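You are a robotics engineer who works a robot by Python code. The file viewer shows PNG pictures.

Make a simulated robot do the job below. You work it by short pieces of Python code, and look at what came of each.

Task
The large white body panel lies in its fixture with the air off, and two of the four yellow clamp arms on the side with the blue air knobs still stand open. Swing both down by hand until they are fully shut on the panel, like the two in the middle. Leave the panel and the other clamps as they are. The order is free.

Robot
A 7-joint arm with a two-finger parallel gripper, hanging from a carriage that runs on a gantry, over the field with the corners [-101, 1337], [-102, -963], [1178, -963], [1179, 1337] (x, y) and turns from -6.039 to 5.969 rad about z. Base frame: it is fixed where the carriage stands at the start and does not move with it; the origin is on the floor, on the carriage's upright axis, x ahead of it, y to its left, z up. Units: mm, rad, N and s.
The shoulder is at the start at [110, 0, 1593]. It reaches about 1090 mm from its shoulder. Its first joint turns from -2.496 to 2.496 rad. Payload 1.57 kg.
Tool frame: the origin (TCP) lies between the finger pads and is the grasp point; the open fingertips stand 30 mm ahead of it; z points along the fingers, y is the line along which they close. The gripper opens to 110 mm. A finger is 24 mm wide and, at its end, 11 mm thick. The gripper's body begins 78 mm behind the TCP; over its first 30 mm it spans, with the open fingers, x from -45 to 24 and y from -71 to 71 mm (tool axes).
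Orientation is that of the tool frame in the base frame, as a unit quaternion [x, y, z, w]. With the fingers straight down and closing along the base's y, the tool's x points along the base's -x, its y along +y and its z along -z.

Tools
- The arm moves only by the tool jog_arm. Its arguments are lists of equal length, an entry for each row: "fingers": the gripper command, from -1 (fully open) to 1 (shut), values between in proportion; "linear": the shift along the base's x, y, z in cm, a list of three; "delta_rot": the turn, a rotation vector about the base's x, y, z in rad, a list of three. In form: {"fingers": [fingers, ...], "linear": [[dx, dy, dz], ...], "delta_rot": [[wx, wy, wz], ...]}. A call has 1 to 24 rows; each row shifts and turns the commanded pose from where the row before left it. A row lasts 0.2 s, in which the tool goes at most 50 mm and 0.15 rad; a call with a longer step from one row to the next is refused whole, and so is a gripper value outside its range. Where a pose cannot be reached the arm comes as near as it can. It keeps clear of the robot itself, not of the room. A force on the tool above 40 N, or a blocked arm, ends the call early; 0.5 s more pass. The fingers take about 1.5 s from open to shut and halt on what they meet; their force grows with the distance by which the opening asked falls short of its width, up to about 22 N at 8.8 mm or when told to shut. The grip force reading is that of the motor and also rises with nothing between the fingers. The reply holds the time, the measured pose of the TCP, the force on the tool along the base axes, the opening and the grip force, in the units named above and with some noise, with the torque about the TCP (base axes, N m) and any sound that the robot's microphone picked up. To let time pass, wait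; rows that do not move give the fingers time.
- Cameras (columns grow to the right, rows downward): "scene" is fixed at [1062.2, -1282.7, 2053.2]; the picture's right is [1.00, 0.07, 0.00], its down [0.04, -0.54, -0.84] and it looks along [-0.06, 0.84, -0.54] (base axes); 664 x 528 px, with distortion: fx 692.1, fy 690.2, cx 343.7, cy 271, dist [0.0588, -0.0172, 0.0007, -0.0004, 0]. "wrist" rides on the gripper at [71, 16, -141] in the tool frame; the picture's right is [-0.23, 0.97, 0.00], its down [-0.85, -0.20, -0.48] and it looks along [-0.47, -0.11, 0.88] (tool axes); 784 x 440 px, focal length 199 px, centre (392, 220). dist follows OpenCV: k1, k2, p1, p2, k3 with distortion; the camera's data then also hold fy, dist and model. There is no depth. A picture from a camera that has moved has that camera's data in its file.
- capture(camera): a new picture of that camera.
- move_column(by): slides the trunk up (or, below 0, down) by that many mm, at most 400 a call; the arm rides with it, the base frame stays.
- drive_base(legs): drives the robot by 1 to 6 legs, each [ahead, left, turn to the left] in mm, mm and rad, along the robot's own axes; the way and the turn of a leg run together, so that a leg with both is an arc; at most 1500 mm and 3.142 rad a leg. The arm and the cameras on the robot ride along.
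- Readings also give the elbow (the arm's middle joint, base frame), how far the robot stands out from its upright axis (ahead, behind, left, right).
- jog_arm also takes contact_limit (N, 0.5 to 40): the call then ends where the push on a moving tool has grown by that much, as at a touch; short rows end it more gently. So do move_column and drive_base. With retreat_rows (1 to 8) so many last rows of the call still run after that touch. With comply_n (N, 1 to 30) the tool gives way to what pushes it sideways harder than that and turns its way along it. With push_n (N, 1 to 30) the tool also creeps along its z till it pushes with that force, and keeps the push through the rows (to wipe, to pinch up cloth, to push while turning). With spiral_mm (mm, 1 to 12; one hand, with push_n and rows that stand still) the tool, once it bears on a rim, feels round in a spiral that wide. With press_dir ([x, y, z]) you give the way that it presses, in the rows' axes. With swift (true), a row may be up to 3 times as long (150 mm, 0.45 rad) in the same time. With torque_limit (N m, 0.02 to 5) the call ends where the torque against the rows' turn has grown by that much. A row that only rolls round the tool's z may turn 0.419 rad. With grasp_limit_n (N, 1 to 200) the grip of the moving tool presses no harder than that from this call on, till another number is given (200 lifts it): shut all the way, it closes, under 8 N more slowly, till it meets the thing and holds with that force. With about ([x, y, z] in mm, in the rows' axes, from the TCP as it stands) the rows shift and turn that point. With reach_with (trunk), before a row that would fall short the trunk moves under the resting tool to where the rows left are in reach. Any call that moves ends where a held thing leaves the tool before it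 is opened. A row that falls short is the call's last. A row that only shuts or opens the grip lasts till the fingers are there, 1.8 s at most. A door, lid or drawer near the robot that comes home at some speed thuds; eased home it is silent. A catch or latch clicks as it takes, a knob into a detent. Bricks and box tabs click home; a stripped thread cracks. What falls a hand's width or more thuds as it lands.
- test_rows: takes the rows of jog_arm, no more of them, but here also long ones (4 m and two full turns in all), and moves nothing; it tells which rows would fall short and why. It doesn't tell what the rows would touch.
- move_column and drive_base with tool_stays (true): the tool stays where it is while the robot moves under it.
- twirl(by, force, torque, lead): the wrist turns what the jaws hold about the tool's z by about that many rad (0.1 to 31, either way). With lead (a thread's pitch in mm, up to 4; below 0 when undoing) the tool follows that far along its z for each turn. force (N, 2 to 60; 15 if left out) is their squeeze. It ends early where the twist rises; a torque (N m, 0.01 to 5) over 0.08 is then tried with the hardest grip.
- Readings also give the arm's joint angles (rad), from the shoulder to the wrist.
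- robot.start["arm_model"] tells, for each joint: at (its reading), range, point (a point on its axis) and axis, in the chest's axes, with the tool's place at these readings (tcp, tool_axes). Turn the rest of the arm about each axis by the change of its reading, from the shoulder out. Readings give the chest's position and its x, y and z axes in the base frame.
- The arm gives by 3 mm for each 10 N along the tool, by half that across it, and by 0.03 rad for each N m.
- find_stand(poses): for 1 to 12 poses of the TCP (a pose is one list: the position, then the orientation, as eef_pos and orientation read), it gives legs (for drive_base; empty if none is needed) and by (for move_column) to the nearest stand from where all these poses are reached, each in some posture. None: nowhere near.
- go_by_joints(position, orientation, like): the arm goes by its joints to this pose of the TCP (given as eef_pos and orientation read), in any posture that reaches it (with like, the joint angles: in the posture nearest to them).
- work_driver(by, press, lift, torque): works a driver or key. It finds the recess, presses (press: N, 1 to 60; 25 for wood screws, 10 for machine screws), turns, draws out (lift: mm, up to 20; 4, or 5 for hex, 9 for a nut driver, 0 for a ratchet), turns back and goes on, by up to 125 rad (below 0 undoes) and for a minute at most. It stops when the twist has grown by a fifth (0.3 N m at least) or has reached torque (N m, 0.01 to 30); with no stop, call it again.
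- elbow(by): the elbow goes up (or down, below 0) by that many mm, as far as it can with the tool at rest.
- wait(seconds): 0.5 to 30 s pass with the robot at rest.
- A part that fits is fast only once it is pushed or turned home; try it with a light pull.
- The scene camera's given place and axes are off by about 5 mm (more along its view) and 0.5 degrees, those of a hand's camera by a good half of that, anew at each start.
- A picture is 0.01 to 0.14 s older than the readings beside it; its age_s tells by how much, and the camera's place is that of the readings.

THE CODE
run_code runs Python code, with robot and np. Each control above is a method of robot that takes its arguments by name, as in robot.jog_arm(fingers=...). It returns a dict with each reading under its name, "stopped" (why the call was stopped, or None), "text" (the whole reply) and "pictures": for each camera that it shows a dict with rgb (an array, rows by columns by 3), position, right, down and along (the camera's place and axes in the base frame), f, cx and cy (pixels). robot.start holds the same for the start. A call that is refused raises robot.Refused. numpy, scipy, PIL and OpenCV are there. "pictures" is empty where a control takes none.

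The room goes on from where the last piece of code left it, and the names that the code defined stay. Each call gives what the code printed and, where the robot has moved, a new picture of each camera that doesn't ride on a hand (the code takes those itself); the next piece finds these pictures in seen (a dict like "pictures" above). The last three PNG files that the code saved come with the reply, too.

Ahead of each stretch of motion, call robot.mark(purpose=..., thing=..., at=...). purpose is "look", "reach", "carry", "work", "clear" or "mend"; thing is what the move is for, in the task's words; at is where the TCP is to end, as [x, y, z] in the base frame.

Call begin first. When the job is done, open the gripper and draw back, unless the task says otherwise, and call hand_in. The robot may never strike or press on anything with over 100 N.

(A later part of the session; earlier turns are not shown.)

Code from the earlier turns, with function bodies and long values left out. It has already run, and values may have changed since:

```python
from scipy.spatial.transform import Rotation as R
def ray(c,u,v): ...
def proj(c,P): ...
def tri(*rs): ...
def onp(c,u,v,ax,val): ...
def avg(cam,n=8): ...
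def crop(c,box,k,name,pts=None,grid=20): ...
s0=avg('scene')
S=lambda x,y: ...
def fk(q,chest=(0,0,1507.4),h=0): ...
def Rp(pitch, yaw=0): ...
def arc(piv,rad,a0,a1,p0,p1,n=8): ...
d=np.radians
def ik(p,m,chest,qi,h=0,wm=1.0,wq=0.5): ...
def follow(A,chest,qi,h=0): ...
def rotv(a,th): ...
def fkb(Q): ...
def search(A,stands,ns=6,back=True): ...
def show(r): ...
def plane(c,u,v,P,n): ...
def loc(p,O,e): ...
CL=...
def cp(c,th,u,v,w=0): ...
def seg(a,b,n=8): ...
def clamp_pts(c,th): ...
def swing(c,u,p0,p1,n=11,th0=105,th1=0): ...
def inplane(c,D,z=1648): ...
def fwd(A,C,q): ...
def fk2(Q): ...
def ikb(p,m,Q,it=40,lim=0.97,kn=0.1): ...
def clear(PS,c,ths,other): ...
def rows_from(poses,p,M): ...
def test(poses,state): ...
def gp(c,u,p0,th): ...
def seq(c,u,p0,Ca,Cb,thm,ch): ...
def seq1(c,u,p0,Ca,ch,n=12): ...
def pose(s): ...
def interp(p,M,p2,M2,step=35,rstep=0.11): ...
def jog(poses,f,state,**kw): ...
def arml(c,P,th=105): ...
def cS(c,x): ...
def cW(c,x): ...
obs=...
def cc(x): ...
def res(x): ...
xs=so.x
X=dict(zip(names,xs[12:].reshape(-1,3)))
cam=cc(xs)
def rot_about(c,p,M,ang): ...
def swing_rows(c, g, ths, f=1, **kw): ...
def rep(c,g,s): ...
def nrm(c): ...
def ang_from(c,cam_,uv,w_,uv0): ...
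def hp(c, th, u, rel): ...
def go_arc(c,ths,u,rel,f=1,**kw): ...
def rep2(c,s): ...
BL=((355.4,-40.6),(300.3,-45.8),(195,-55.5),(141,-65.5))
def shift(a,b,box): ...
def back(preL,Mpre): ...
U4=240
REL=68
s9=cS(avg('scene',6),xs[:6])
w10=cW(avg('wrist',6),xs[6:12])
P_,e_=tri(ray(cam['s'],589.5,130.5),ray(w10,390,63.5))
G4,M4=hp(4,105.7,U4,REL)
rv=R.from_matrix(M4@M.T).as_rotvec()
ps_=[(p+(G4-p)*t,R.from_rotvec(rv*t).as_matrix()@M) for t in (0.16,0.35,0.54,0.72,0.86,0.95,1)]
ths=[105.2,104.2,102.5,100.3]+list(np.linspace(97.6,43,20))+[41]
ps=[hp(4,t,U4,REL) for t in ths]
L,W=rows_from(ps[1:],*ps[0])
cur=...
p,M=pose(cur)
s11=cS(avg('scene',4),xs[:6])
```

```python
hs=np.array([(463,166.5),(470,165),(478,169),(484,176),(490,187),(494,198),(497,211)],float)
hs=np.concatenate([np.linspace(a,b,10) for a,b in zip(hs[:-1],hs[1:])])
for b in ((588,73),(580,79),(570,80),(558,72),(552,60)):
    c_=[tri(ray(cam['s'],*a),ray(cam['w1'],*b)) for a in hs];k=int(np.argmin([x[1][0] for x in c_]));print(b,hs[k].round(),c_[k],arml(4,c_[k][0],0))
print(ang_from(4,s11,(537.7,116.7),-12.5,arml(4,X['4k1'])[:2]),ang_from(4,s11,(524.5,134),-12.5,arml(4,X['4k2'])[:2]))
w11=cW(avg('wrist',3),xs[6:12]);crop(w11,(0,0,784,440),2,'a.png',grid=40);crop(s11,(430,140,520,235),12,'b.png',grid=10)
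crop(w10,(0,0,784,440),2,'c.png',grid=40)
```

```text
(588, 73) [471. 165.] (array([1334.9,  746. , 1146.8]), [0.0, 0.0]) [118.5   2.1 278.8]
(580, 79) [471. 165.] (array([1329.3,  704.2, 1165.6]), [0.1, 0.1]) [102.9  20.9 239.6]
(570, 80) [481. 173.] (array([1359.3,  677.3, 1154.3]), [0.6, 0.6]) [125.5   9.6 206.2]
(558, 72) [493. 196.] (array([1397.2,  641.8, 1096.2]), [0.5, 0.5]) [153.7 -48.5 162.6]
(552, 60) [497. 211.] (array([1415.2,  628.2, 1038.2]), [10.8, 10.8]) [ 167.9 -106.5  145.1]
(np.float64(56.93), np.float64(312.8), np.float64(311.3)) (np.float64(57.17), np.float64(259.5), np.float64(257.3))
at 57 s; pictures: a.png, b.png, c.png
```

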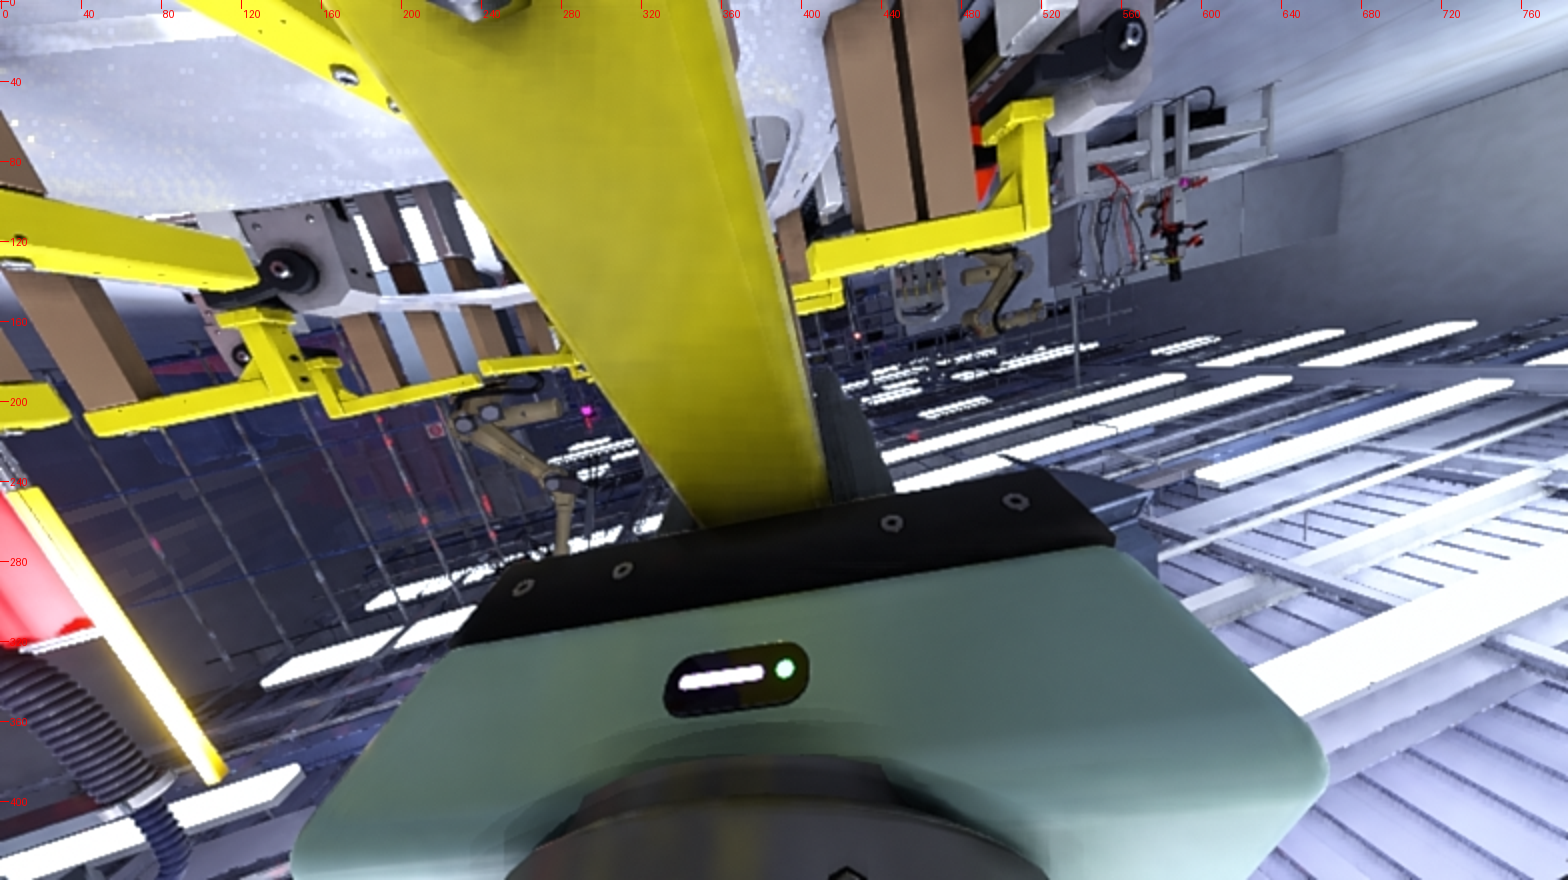

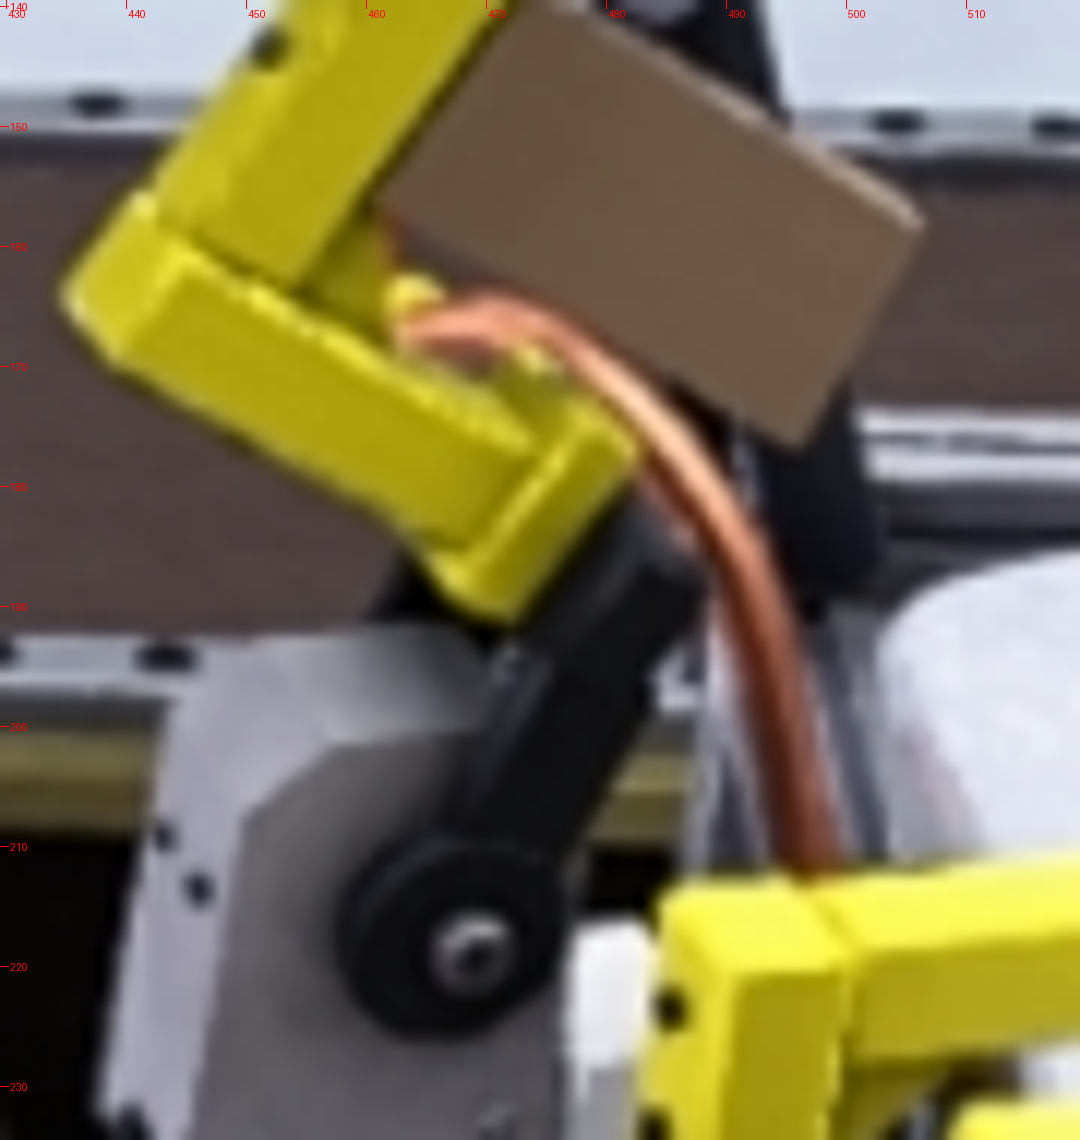

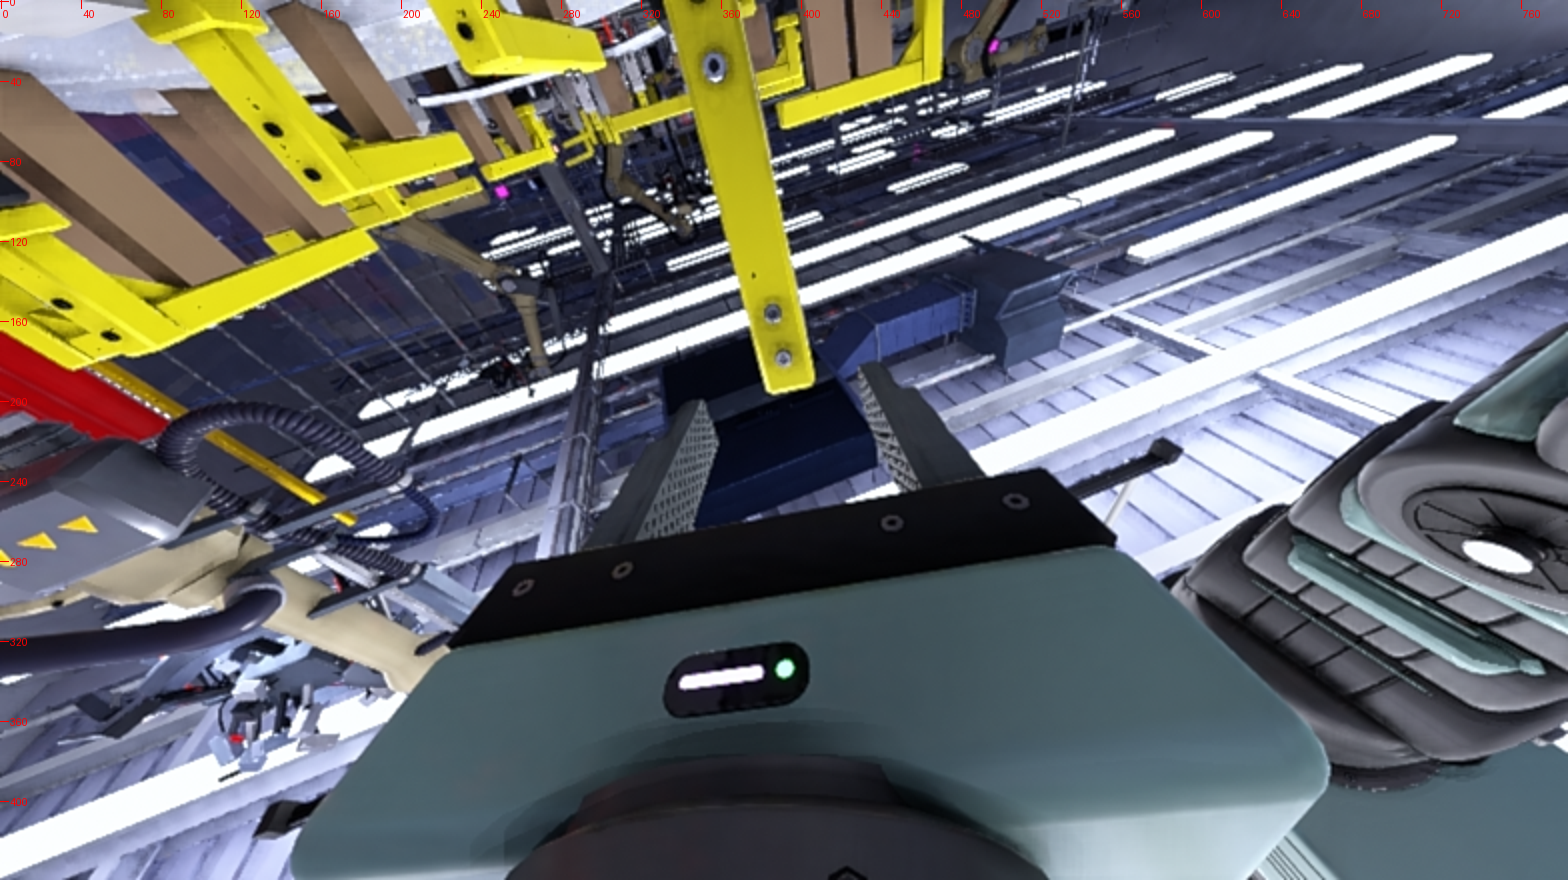

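```python
CL[4]['piv']=CL[4]['piv']+4.5*nrm(4);CL[4]['yaw']=d(14.6);rep2(4,cur)
p,M=pose(cur);Mn=hp(4,57.2,244,REL)[1];print(np.degrees(R.from_matrix(Mn@M.T).as_rotvec()))
U4=244
cur=go_arc(4,[57,56.3]+list(np.linspace(55.2,45,10)),U4,REL)
```

```text
theta by edge 57.24 u 244.0 w -0.6 | F tang 5.7 rad -4.7 lat 4.1 | hinge torque 1.93
[ 1.10709869 -4.20897139 -0.14696557]
{'time': 59.4, 'stopped': None, 'eef_pos': [1423.4, 486.3, 1410.5], 'orientation': [-0.111, 0.848, 0.066, 0.514], 'wrist_force': [-8.8, 0.5, 2.4], 'torque': [-0.01, 0.14, 0.39], 'width': 30.1, 'grip_force': 21.6, 'joint angles': [0.651, 0.171, 0.503, 0.518, -1.487, 0.412, 2.878], 'elbow': [1003.1, 427.2, 1424.4], 'chest position': [777.1, 717.1, 1651.8], 'robot x, y, heading': [773.8, 718.2, 0.004], 'trunk travel left (down, up)': [-588.0, 7.0]}
theta by edge 46.19 u 244.9 w -0.9 | F tang -8.7 rad 0.6 lat 2.7 | hinge torque -2.43
['stops so far: 1, the hardest at 41 N']
at 59 s; pictures: scene
```

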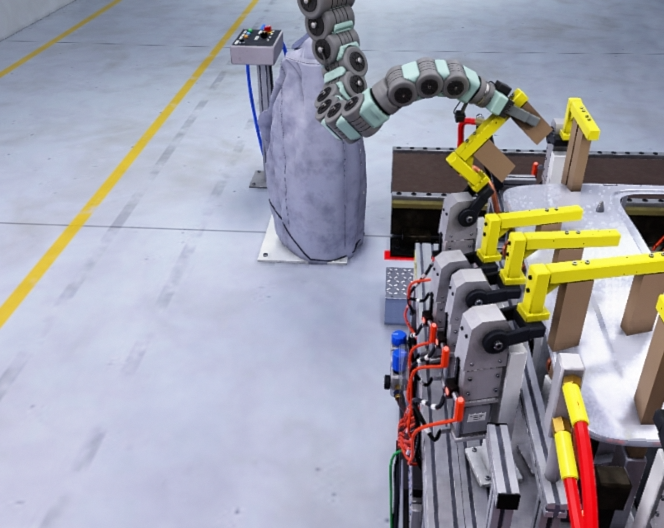

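```python
p,M=pose(cur);tt=test([rot_about(4,p,M,d(a)) for a in (3,6,10,15,20,25,30,35,40,44,47,49)],cur);print(tt)
a,b=rot_about(4,p,M,d(46));print([arml(4,a+b@np.array(v_),0) for v_ in ((-45,71,-78),(-12,45,30))])
if 'every' in tt:
    cur=go_arc(4,[45,44]+list(np.linspace(42.3,6.5,21))+[5,4],U4,REL)
    s12=cS(avg('scene',4),xs[:6]);crop(s12,(460,90,640,250),6,'a.png')
```

```text
every row is in reach
[array([310.3, 170.5,  70.4]), array([309.3,  57.5,  44.5])]
{'time': 64.7, 'stopped': None, 'eef_pos': [1560.4, 523.5, 1250.0], 'orientation': [-0.127, 0.975, 0.022, 0.181], 'wrist_force': [-4.2, 4.7, 4.2], 'torque': [0.01, 0.68, 0.2], 'width': 30.1, 'grip_force': 22.4, 'joint angles': [-0.187, 0.346, 0.44, 0.208, -2.468, 0.569, 2.527], 'elbow': [1264.6, 573.8, 1463.1], 'chest position': [777.3, 717.4, 1651.8], 'robot x, y, heading': [773.8, 718.2, 0.004], 'trunk travel left (down, up)': [-588.0, 7.0]}
theta by edge 4.66 u 246.1 w 0.9 | F tang -5.1 rad 0.1 lat 5.6 | hinge torque -0.84
['stops so far: 1, the hardest at 41 N']
at 65 s; pictures: scene, a.png
```

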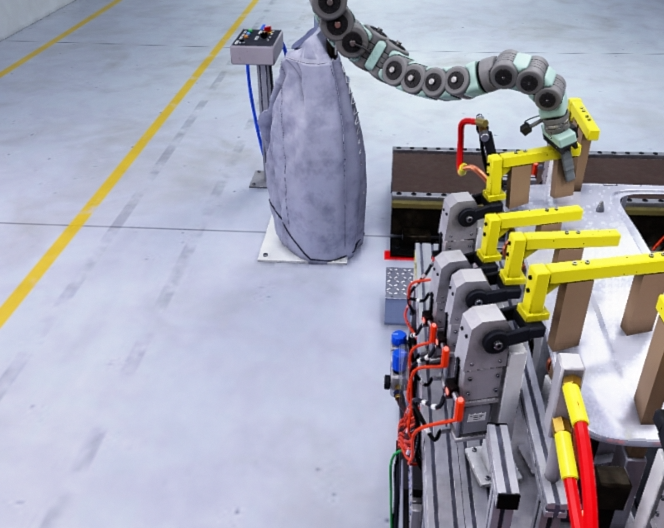

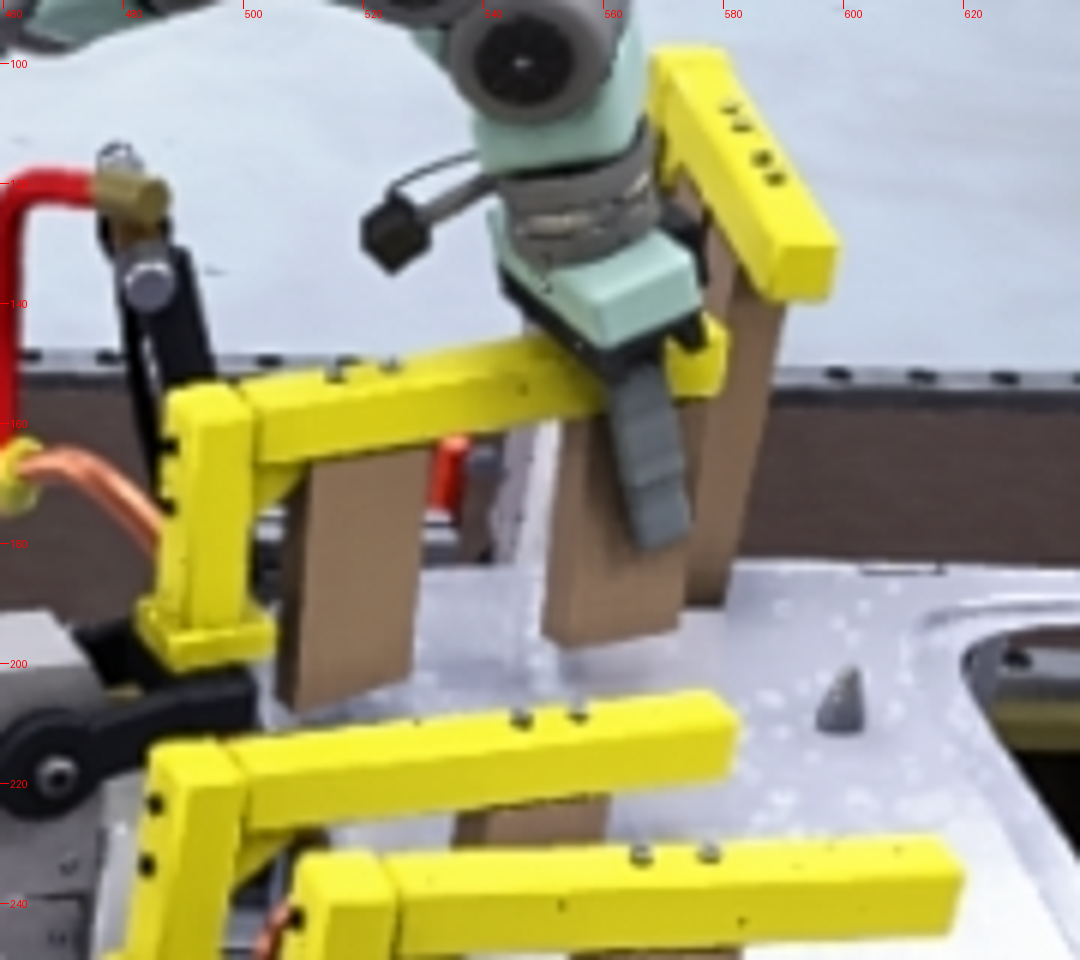

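```python
cur=go_arc(4,[4,3.3,2.6,2,1.4,0.9,0.4,0,-0.4,-0.8,-1.1,-1.4,-1.4,-1.4],U4,REL,contact_limit=25)
s13=cS(avg('scene',6),xs[:6])
K=[arml(4,X[k]) for k in ('4k1','4k2','4k3')]
crop(s13,(460,110,620,240),7,'a.png',pts=proj(s13,np.array([cp(4,0,*k) for k in K])))
```

```text
{'time': 67.9, 'stopped': "stopped in row 13: the force on the tool changed by as much as was asked; the commanded pose now lies on the row's line, as far along as the tool got", 'eef_pos': [1569.1, 525.7, 1227.9], 'orientation': [-0.128, 0.981, 0.019, 0.148], 'wrist_force': [-3.1, 1.5, 1.0], 'torque': [-0.47, -0.39, -0.16], 'width': 30.1, 'grip_force': 21.8, 'joint angles': [-0.183, 0.386, 0.389, 0.152, -2.648, 0.545, 2.459], 'elbow': [1287.3, 590.6, 1475.2], 'chest position': [777.4, 717.1, 1651.7], 'robot x, y, heading': [773.8, 718.2, 0.004], 'trunk travel left (down, up)': [-589.0, 6.0]}
theta by edge 0.16 u 246.9 w 0.6 | F tang -2.2 rad -1.7 lat 2.2 | hinge torque -0.77
['mean force: [-12.99, 4.93, 18.67]', 'stops so far: 1, the hardest at 41 N', "stopped in row 13: the force on the tool changed by as much as was asked; the commanded pose now lies on the row's line, as far along as the tool got"]
at 68 s; pictures: scene, a.png
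```

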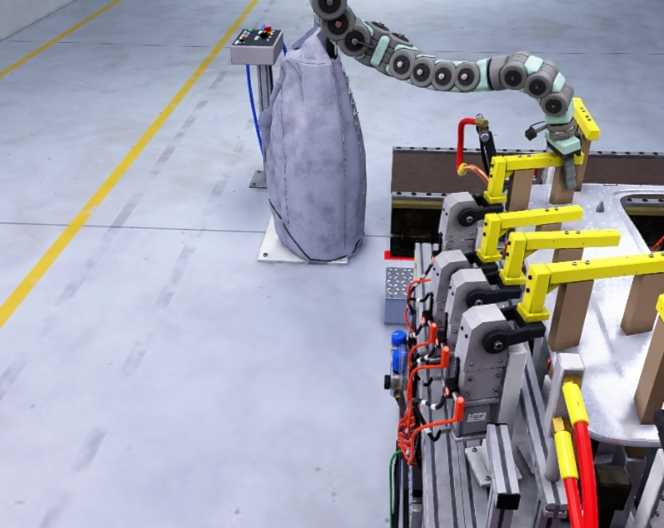

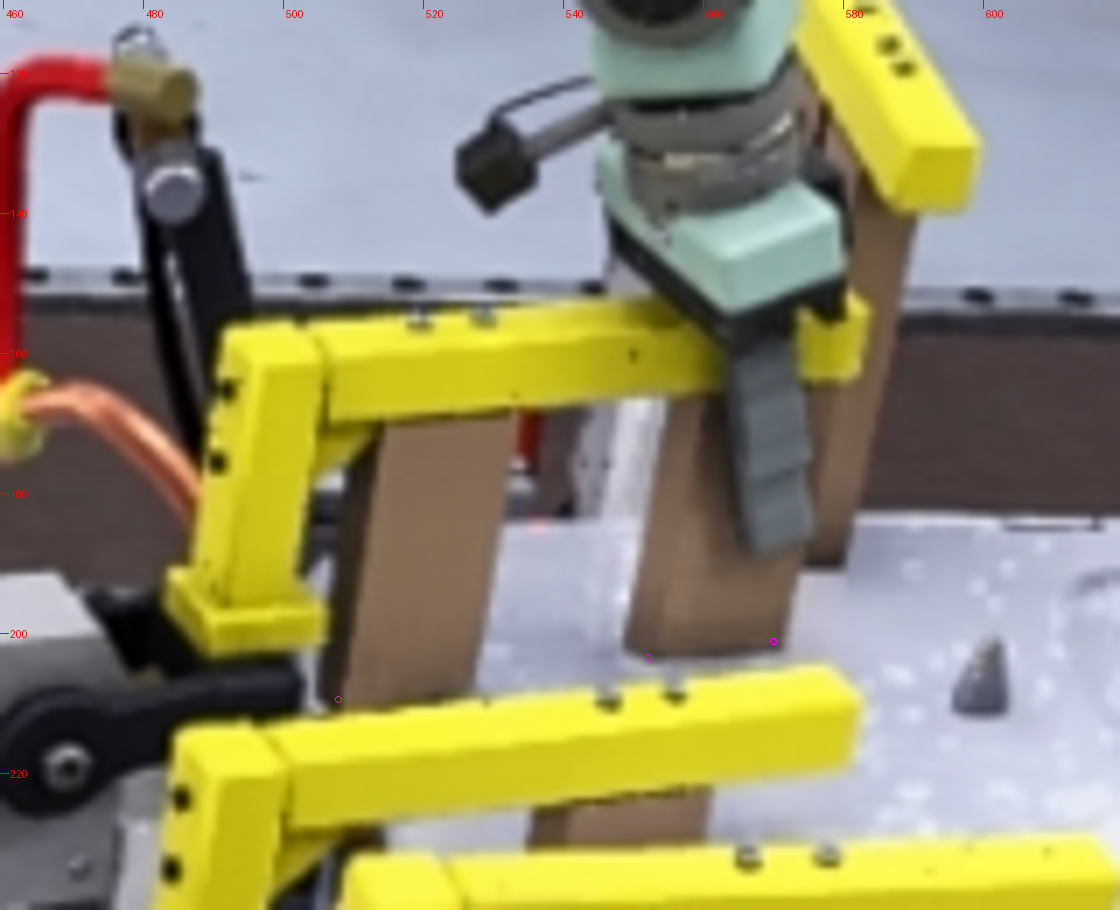

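```python
print(arml(4,plane(s13,519.5,155,CL[4]['piv'],nrm(4)),0),arml(4,plane(s13,528.7,154.3,CL[4]['piv'],nrm(4)),0),arml(4,X['4b4']),arml(4,X['4b3']))
endp=(np.array([1300,452,1450.]),Rp(d(20),d(14.6)))
robot.mark(purpose='clear',thing='far yellow clamp arm',at=[float(x) for x in endp[0]])
cur=robot.jog_arm(fingers=[-0.3],linear=[[0,0,0]],delta_rot=[[0,0,0]]);show(cur)
p,M=pose(cur);lift=(p-130*M[:,2],M)
p1=interp(p,M,*lift,step=35);p2=interp(*lift,*endp,step=42,rstep=0.125)
tt=test(p1+p2,cur);print(tt)
if cur['width']>55 and 'every' in tt: cur=jog(p1+p2,[-0.3]*len(p1)+[-1]*len(p2),cur)
s14=cS(avg('scene',8),xs[:6]);w14=cW(avg('wrist',4),xs[6:12])
crop(s14,(440,90,664,400),5,'a.png',pts=proj(s14,np.array([cp(4,0,*k) for k in K[:2]]+[cp(1,0,u,v,-12.5) for u,v in BL])));crop(w14,(0,0,784,440),2,'b.png',grid=40)
print('far',shift(s13,s14,(486,152,532,180)),'near',shift(s9,s14,(566,256,596,270)),'mid',shift(s0,s14,(540,205,620,248)),'panel',shift(s0,s14,(590,190,640,215)))
```

```text
[144.7 150.7  -0. ] [170.9 150.3  -0. ] [139.7 154.1  -1.5] [165.4 153.3  -0.8]
{'time': 68.8, 'stopped': None, 'eef_pos': [1569.1, 525.7, 1228.0], 'orientation': [-0.128, 0.981, 0.019, 0.148], 'wrist_force': [-0.4, 0.2, -0.5], 'torque': [0.01, -0.01, -0.03], 'width': 71.0, 'grip_force': 0.0, 'joint angles': [-0.183, 0.386, 0.389, 0.152, -2.646, 0.543, 2.459], 'elbow': [1287.3, 590.6, 1475.2], 'chest position': [777.3, 717.1, 1651.9], 'robot x, y, heading': [779.8, 714.5, 0.002], 'trunk travel left (down, up)': [-589.0, 6.0]}
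every row is in reach
{'time': 71.9, 'stopped': None, 'eef_pos': [1298.7, 451.7, 1449.3], 'orientation': [-0.106, 0.811, 0.073, 0.571], 'wrist_force': [-0.6, -0.3, 0.2], 'torque': [-0.02, 0.01, 0.02], 'width': 110.0, 'grip_force': 0.1, 'joint angles': [1.152, 0.159, 0.414, 0.578, -1.222, 0.429, 2.758], 'elbow': [888.9, 417.9, 1400.5], 'chest position': [777.5, 718.6, 1647.6], 'robot x, y, heading': [779.8, 714.5, 0.002], 'trunk travel left (down, up)': [-589.0, 6.0]}
far [ 0.41 -0.14] near [ 0.05 -0.05] mid [-0.06  0.08] panel [-0.02  0.02]
at 72 s; pictures: scene, a.png, b.png
```

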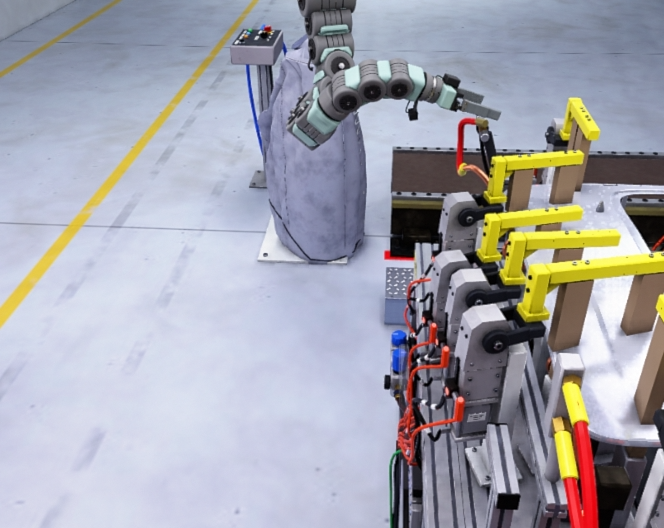

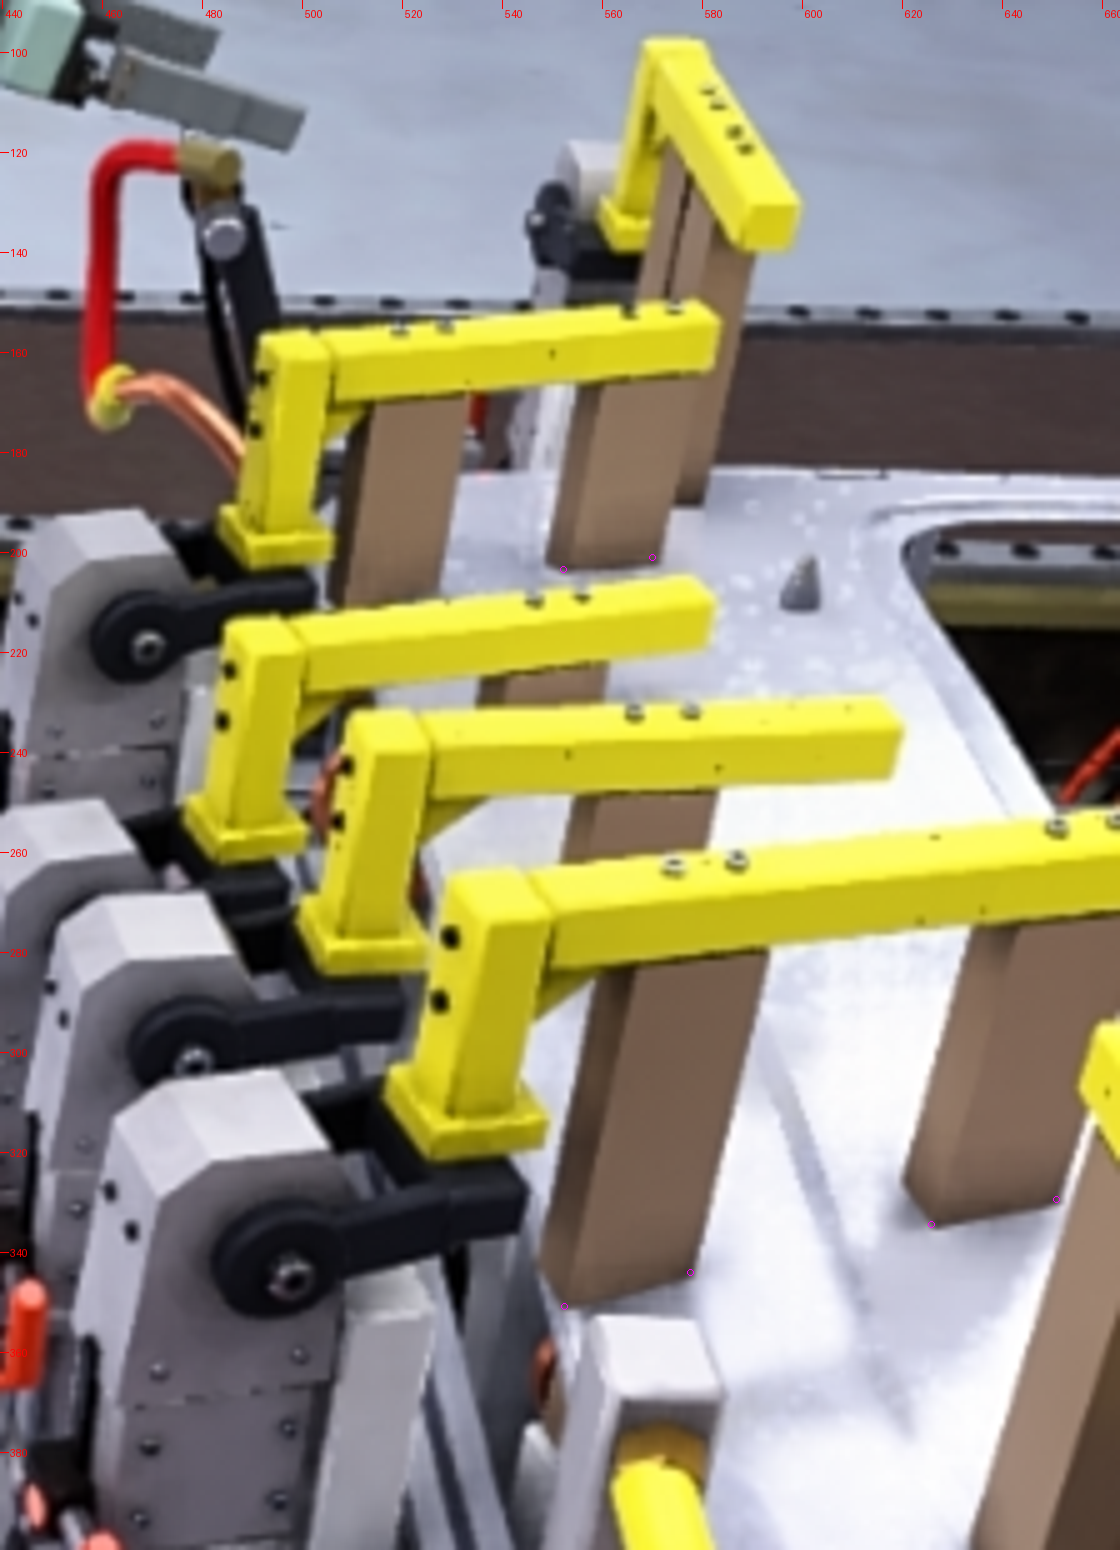

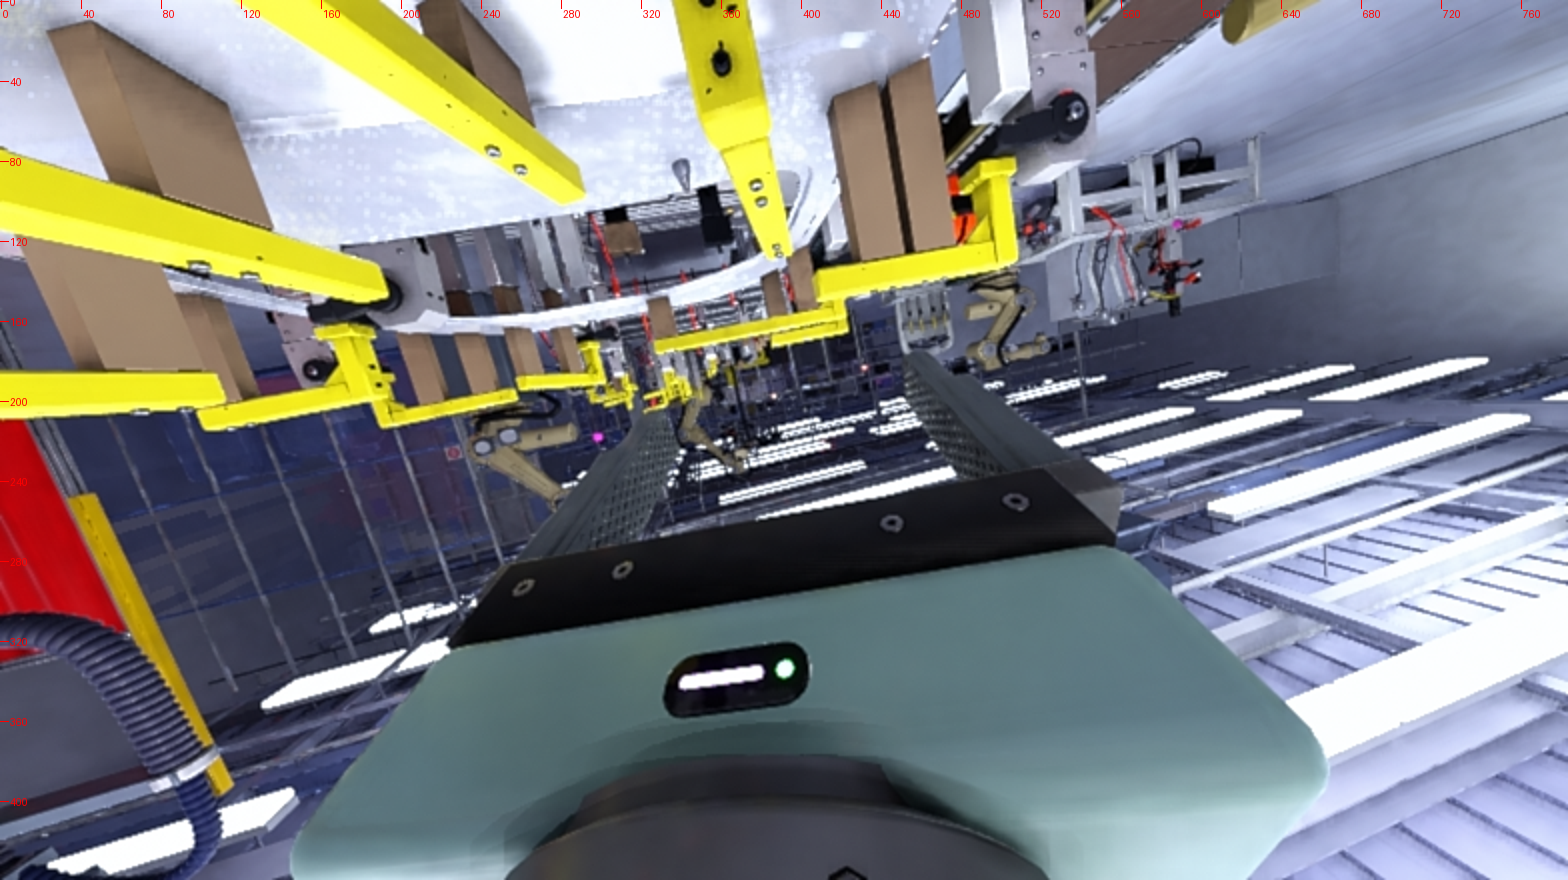

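```python
for c,a,b in ((4,(519.6,155.2),(574.5,151)),(1,(574.3,262.5),(651,254.8))):
    A_=arml(c,plane(s14,*a,CL[c]['piv'],nrm(c)),0);B_=arml(c,plane(s14,*b,CL[c]['piv'],nrm(c)),0)
    print(c,A_,B_,np.degrees(np.arctan2(B_[1]-A_[1],B_[0]-A_[0])).round(2))
```

```text
4 [145.1 150.1  -0. ] [303. 148.  -0.] -0.76
1 [156.6 142.7   0. ] [317.  140.9   0. ] -0.64
at 72 s; pictures: none, as the robot has not moved
```

Request:
hand_in()

```text
Handed in.
```

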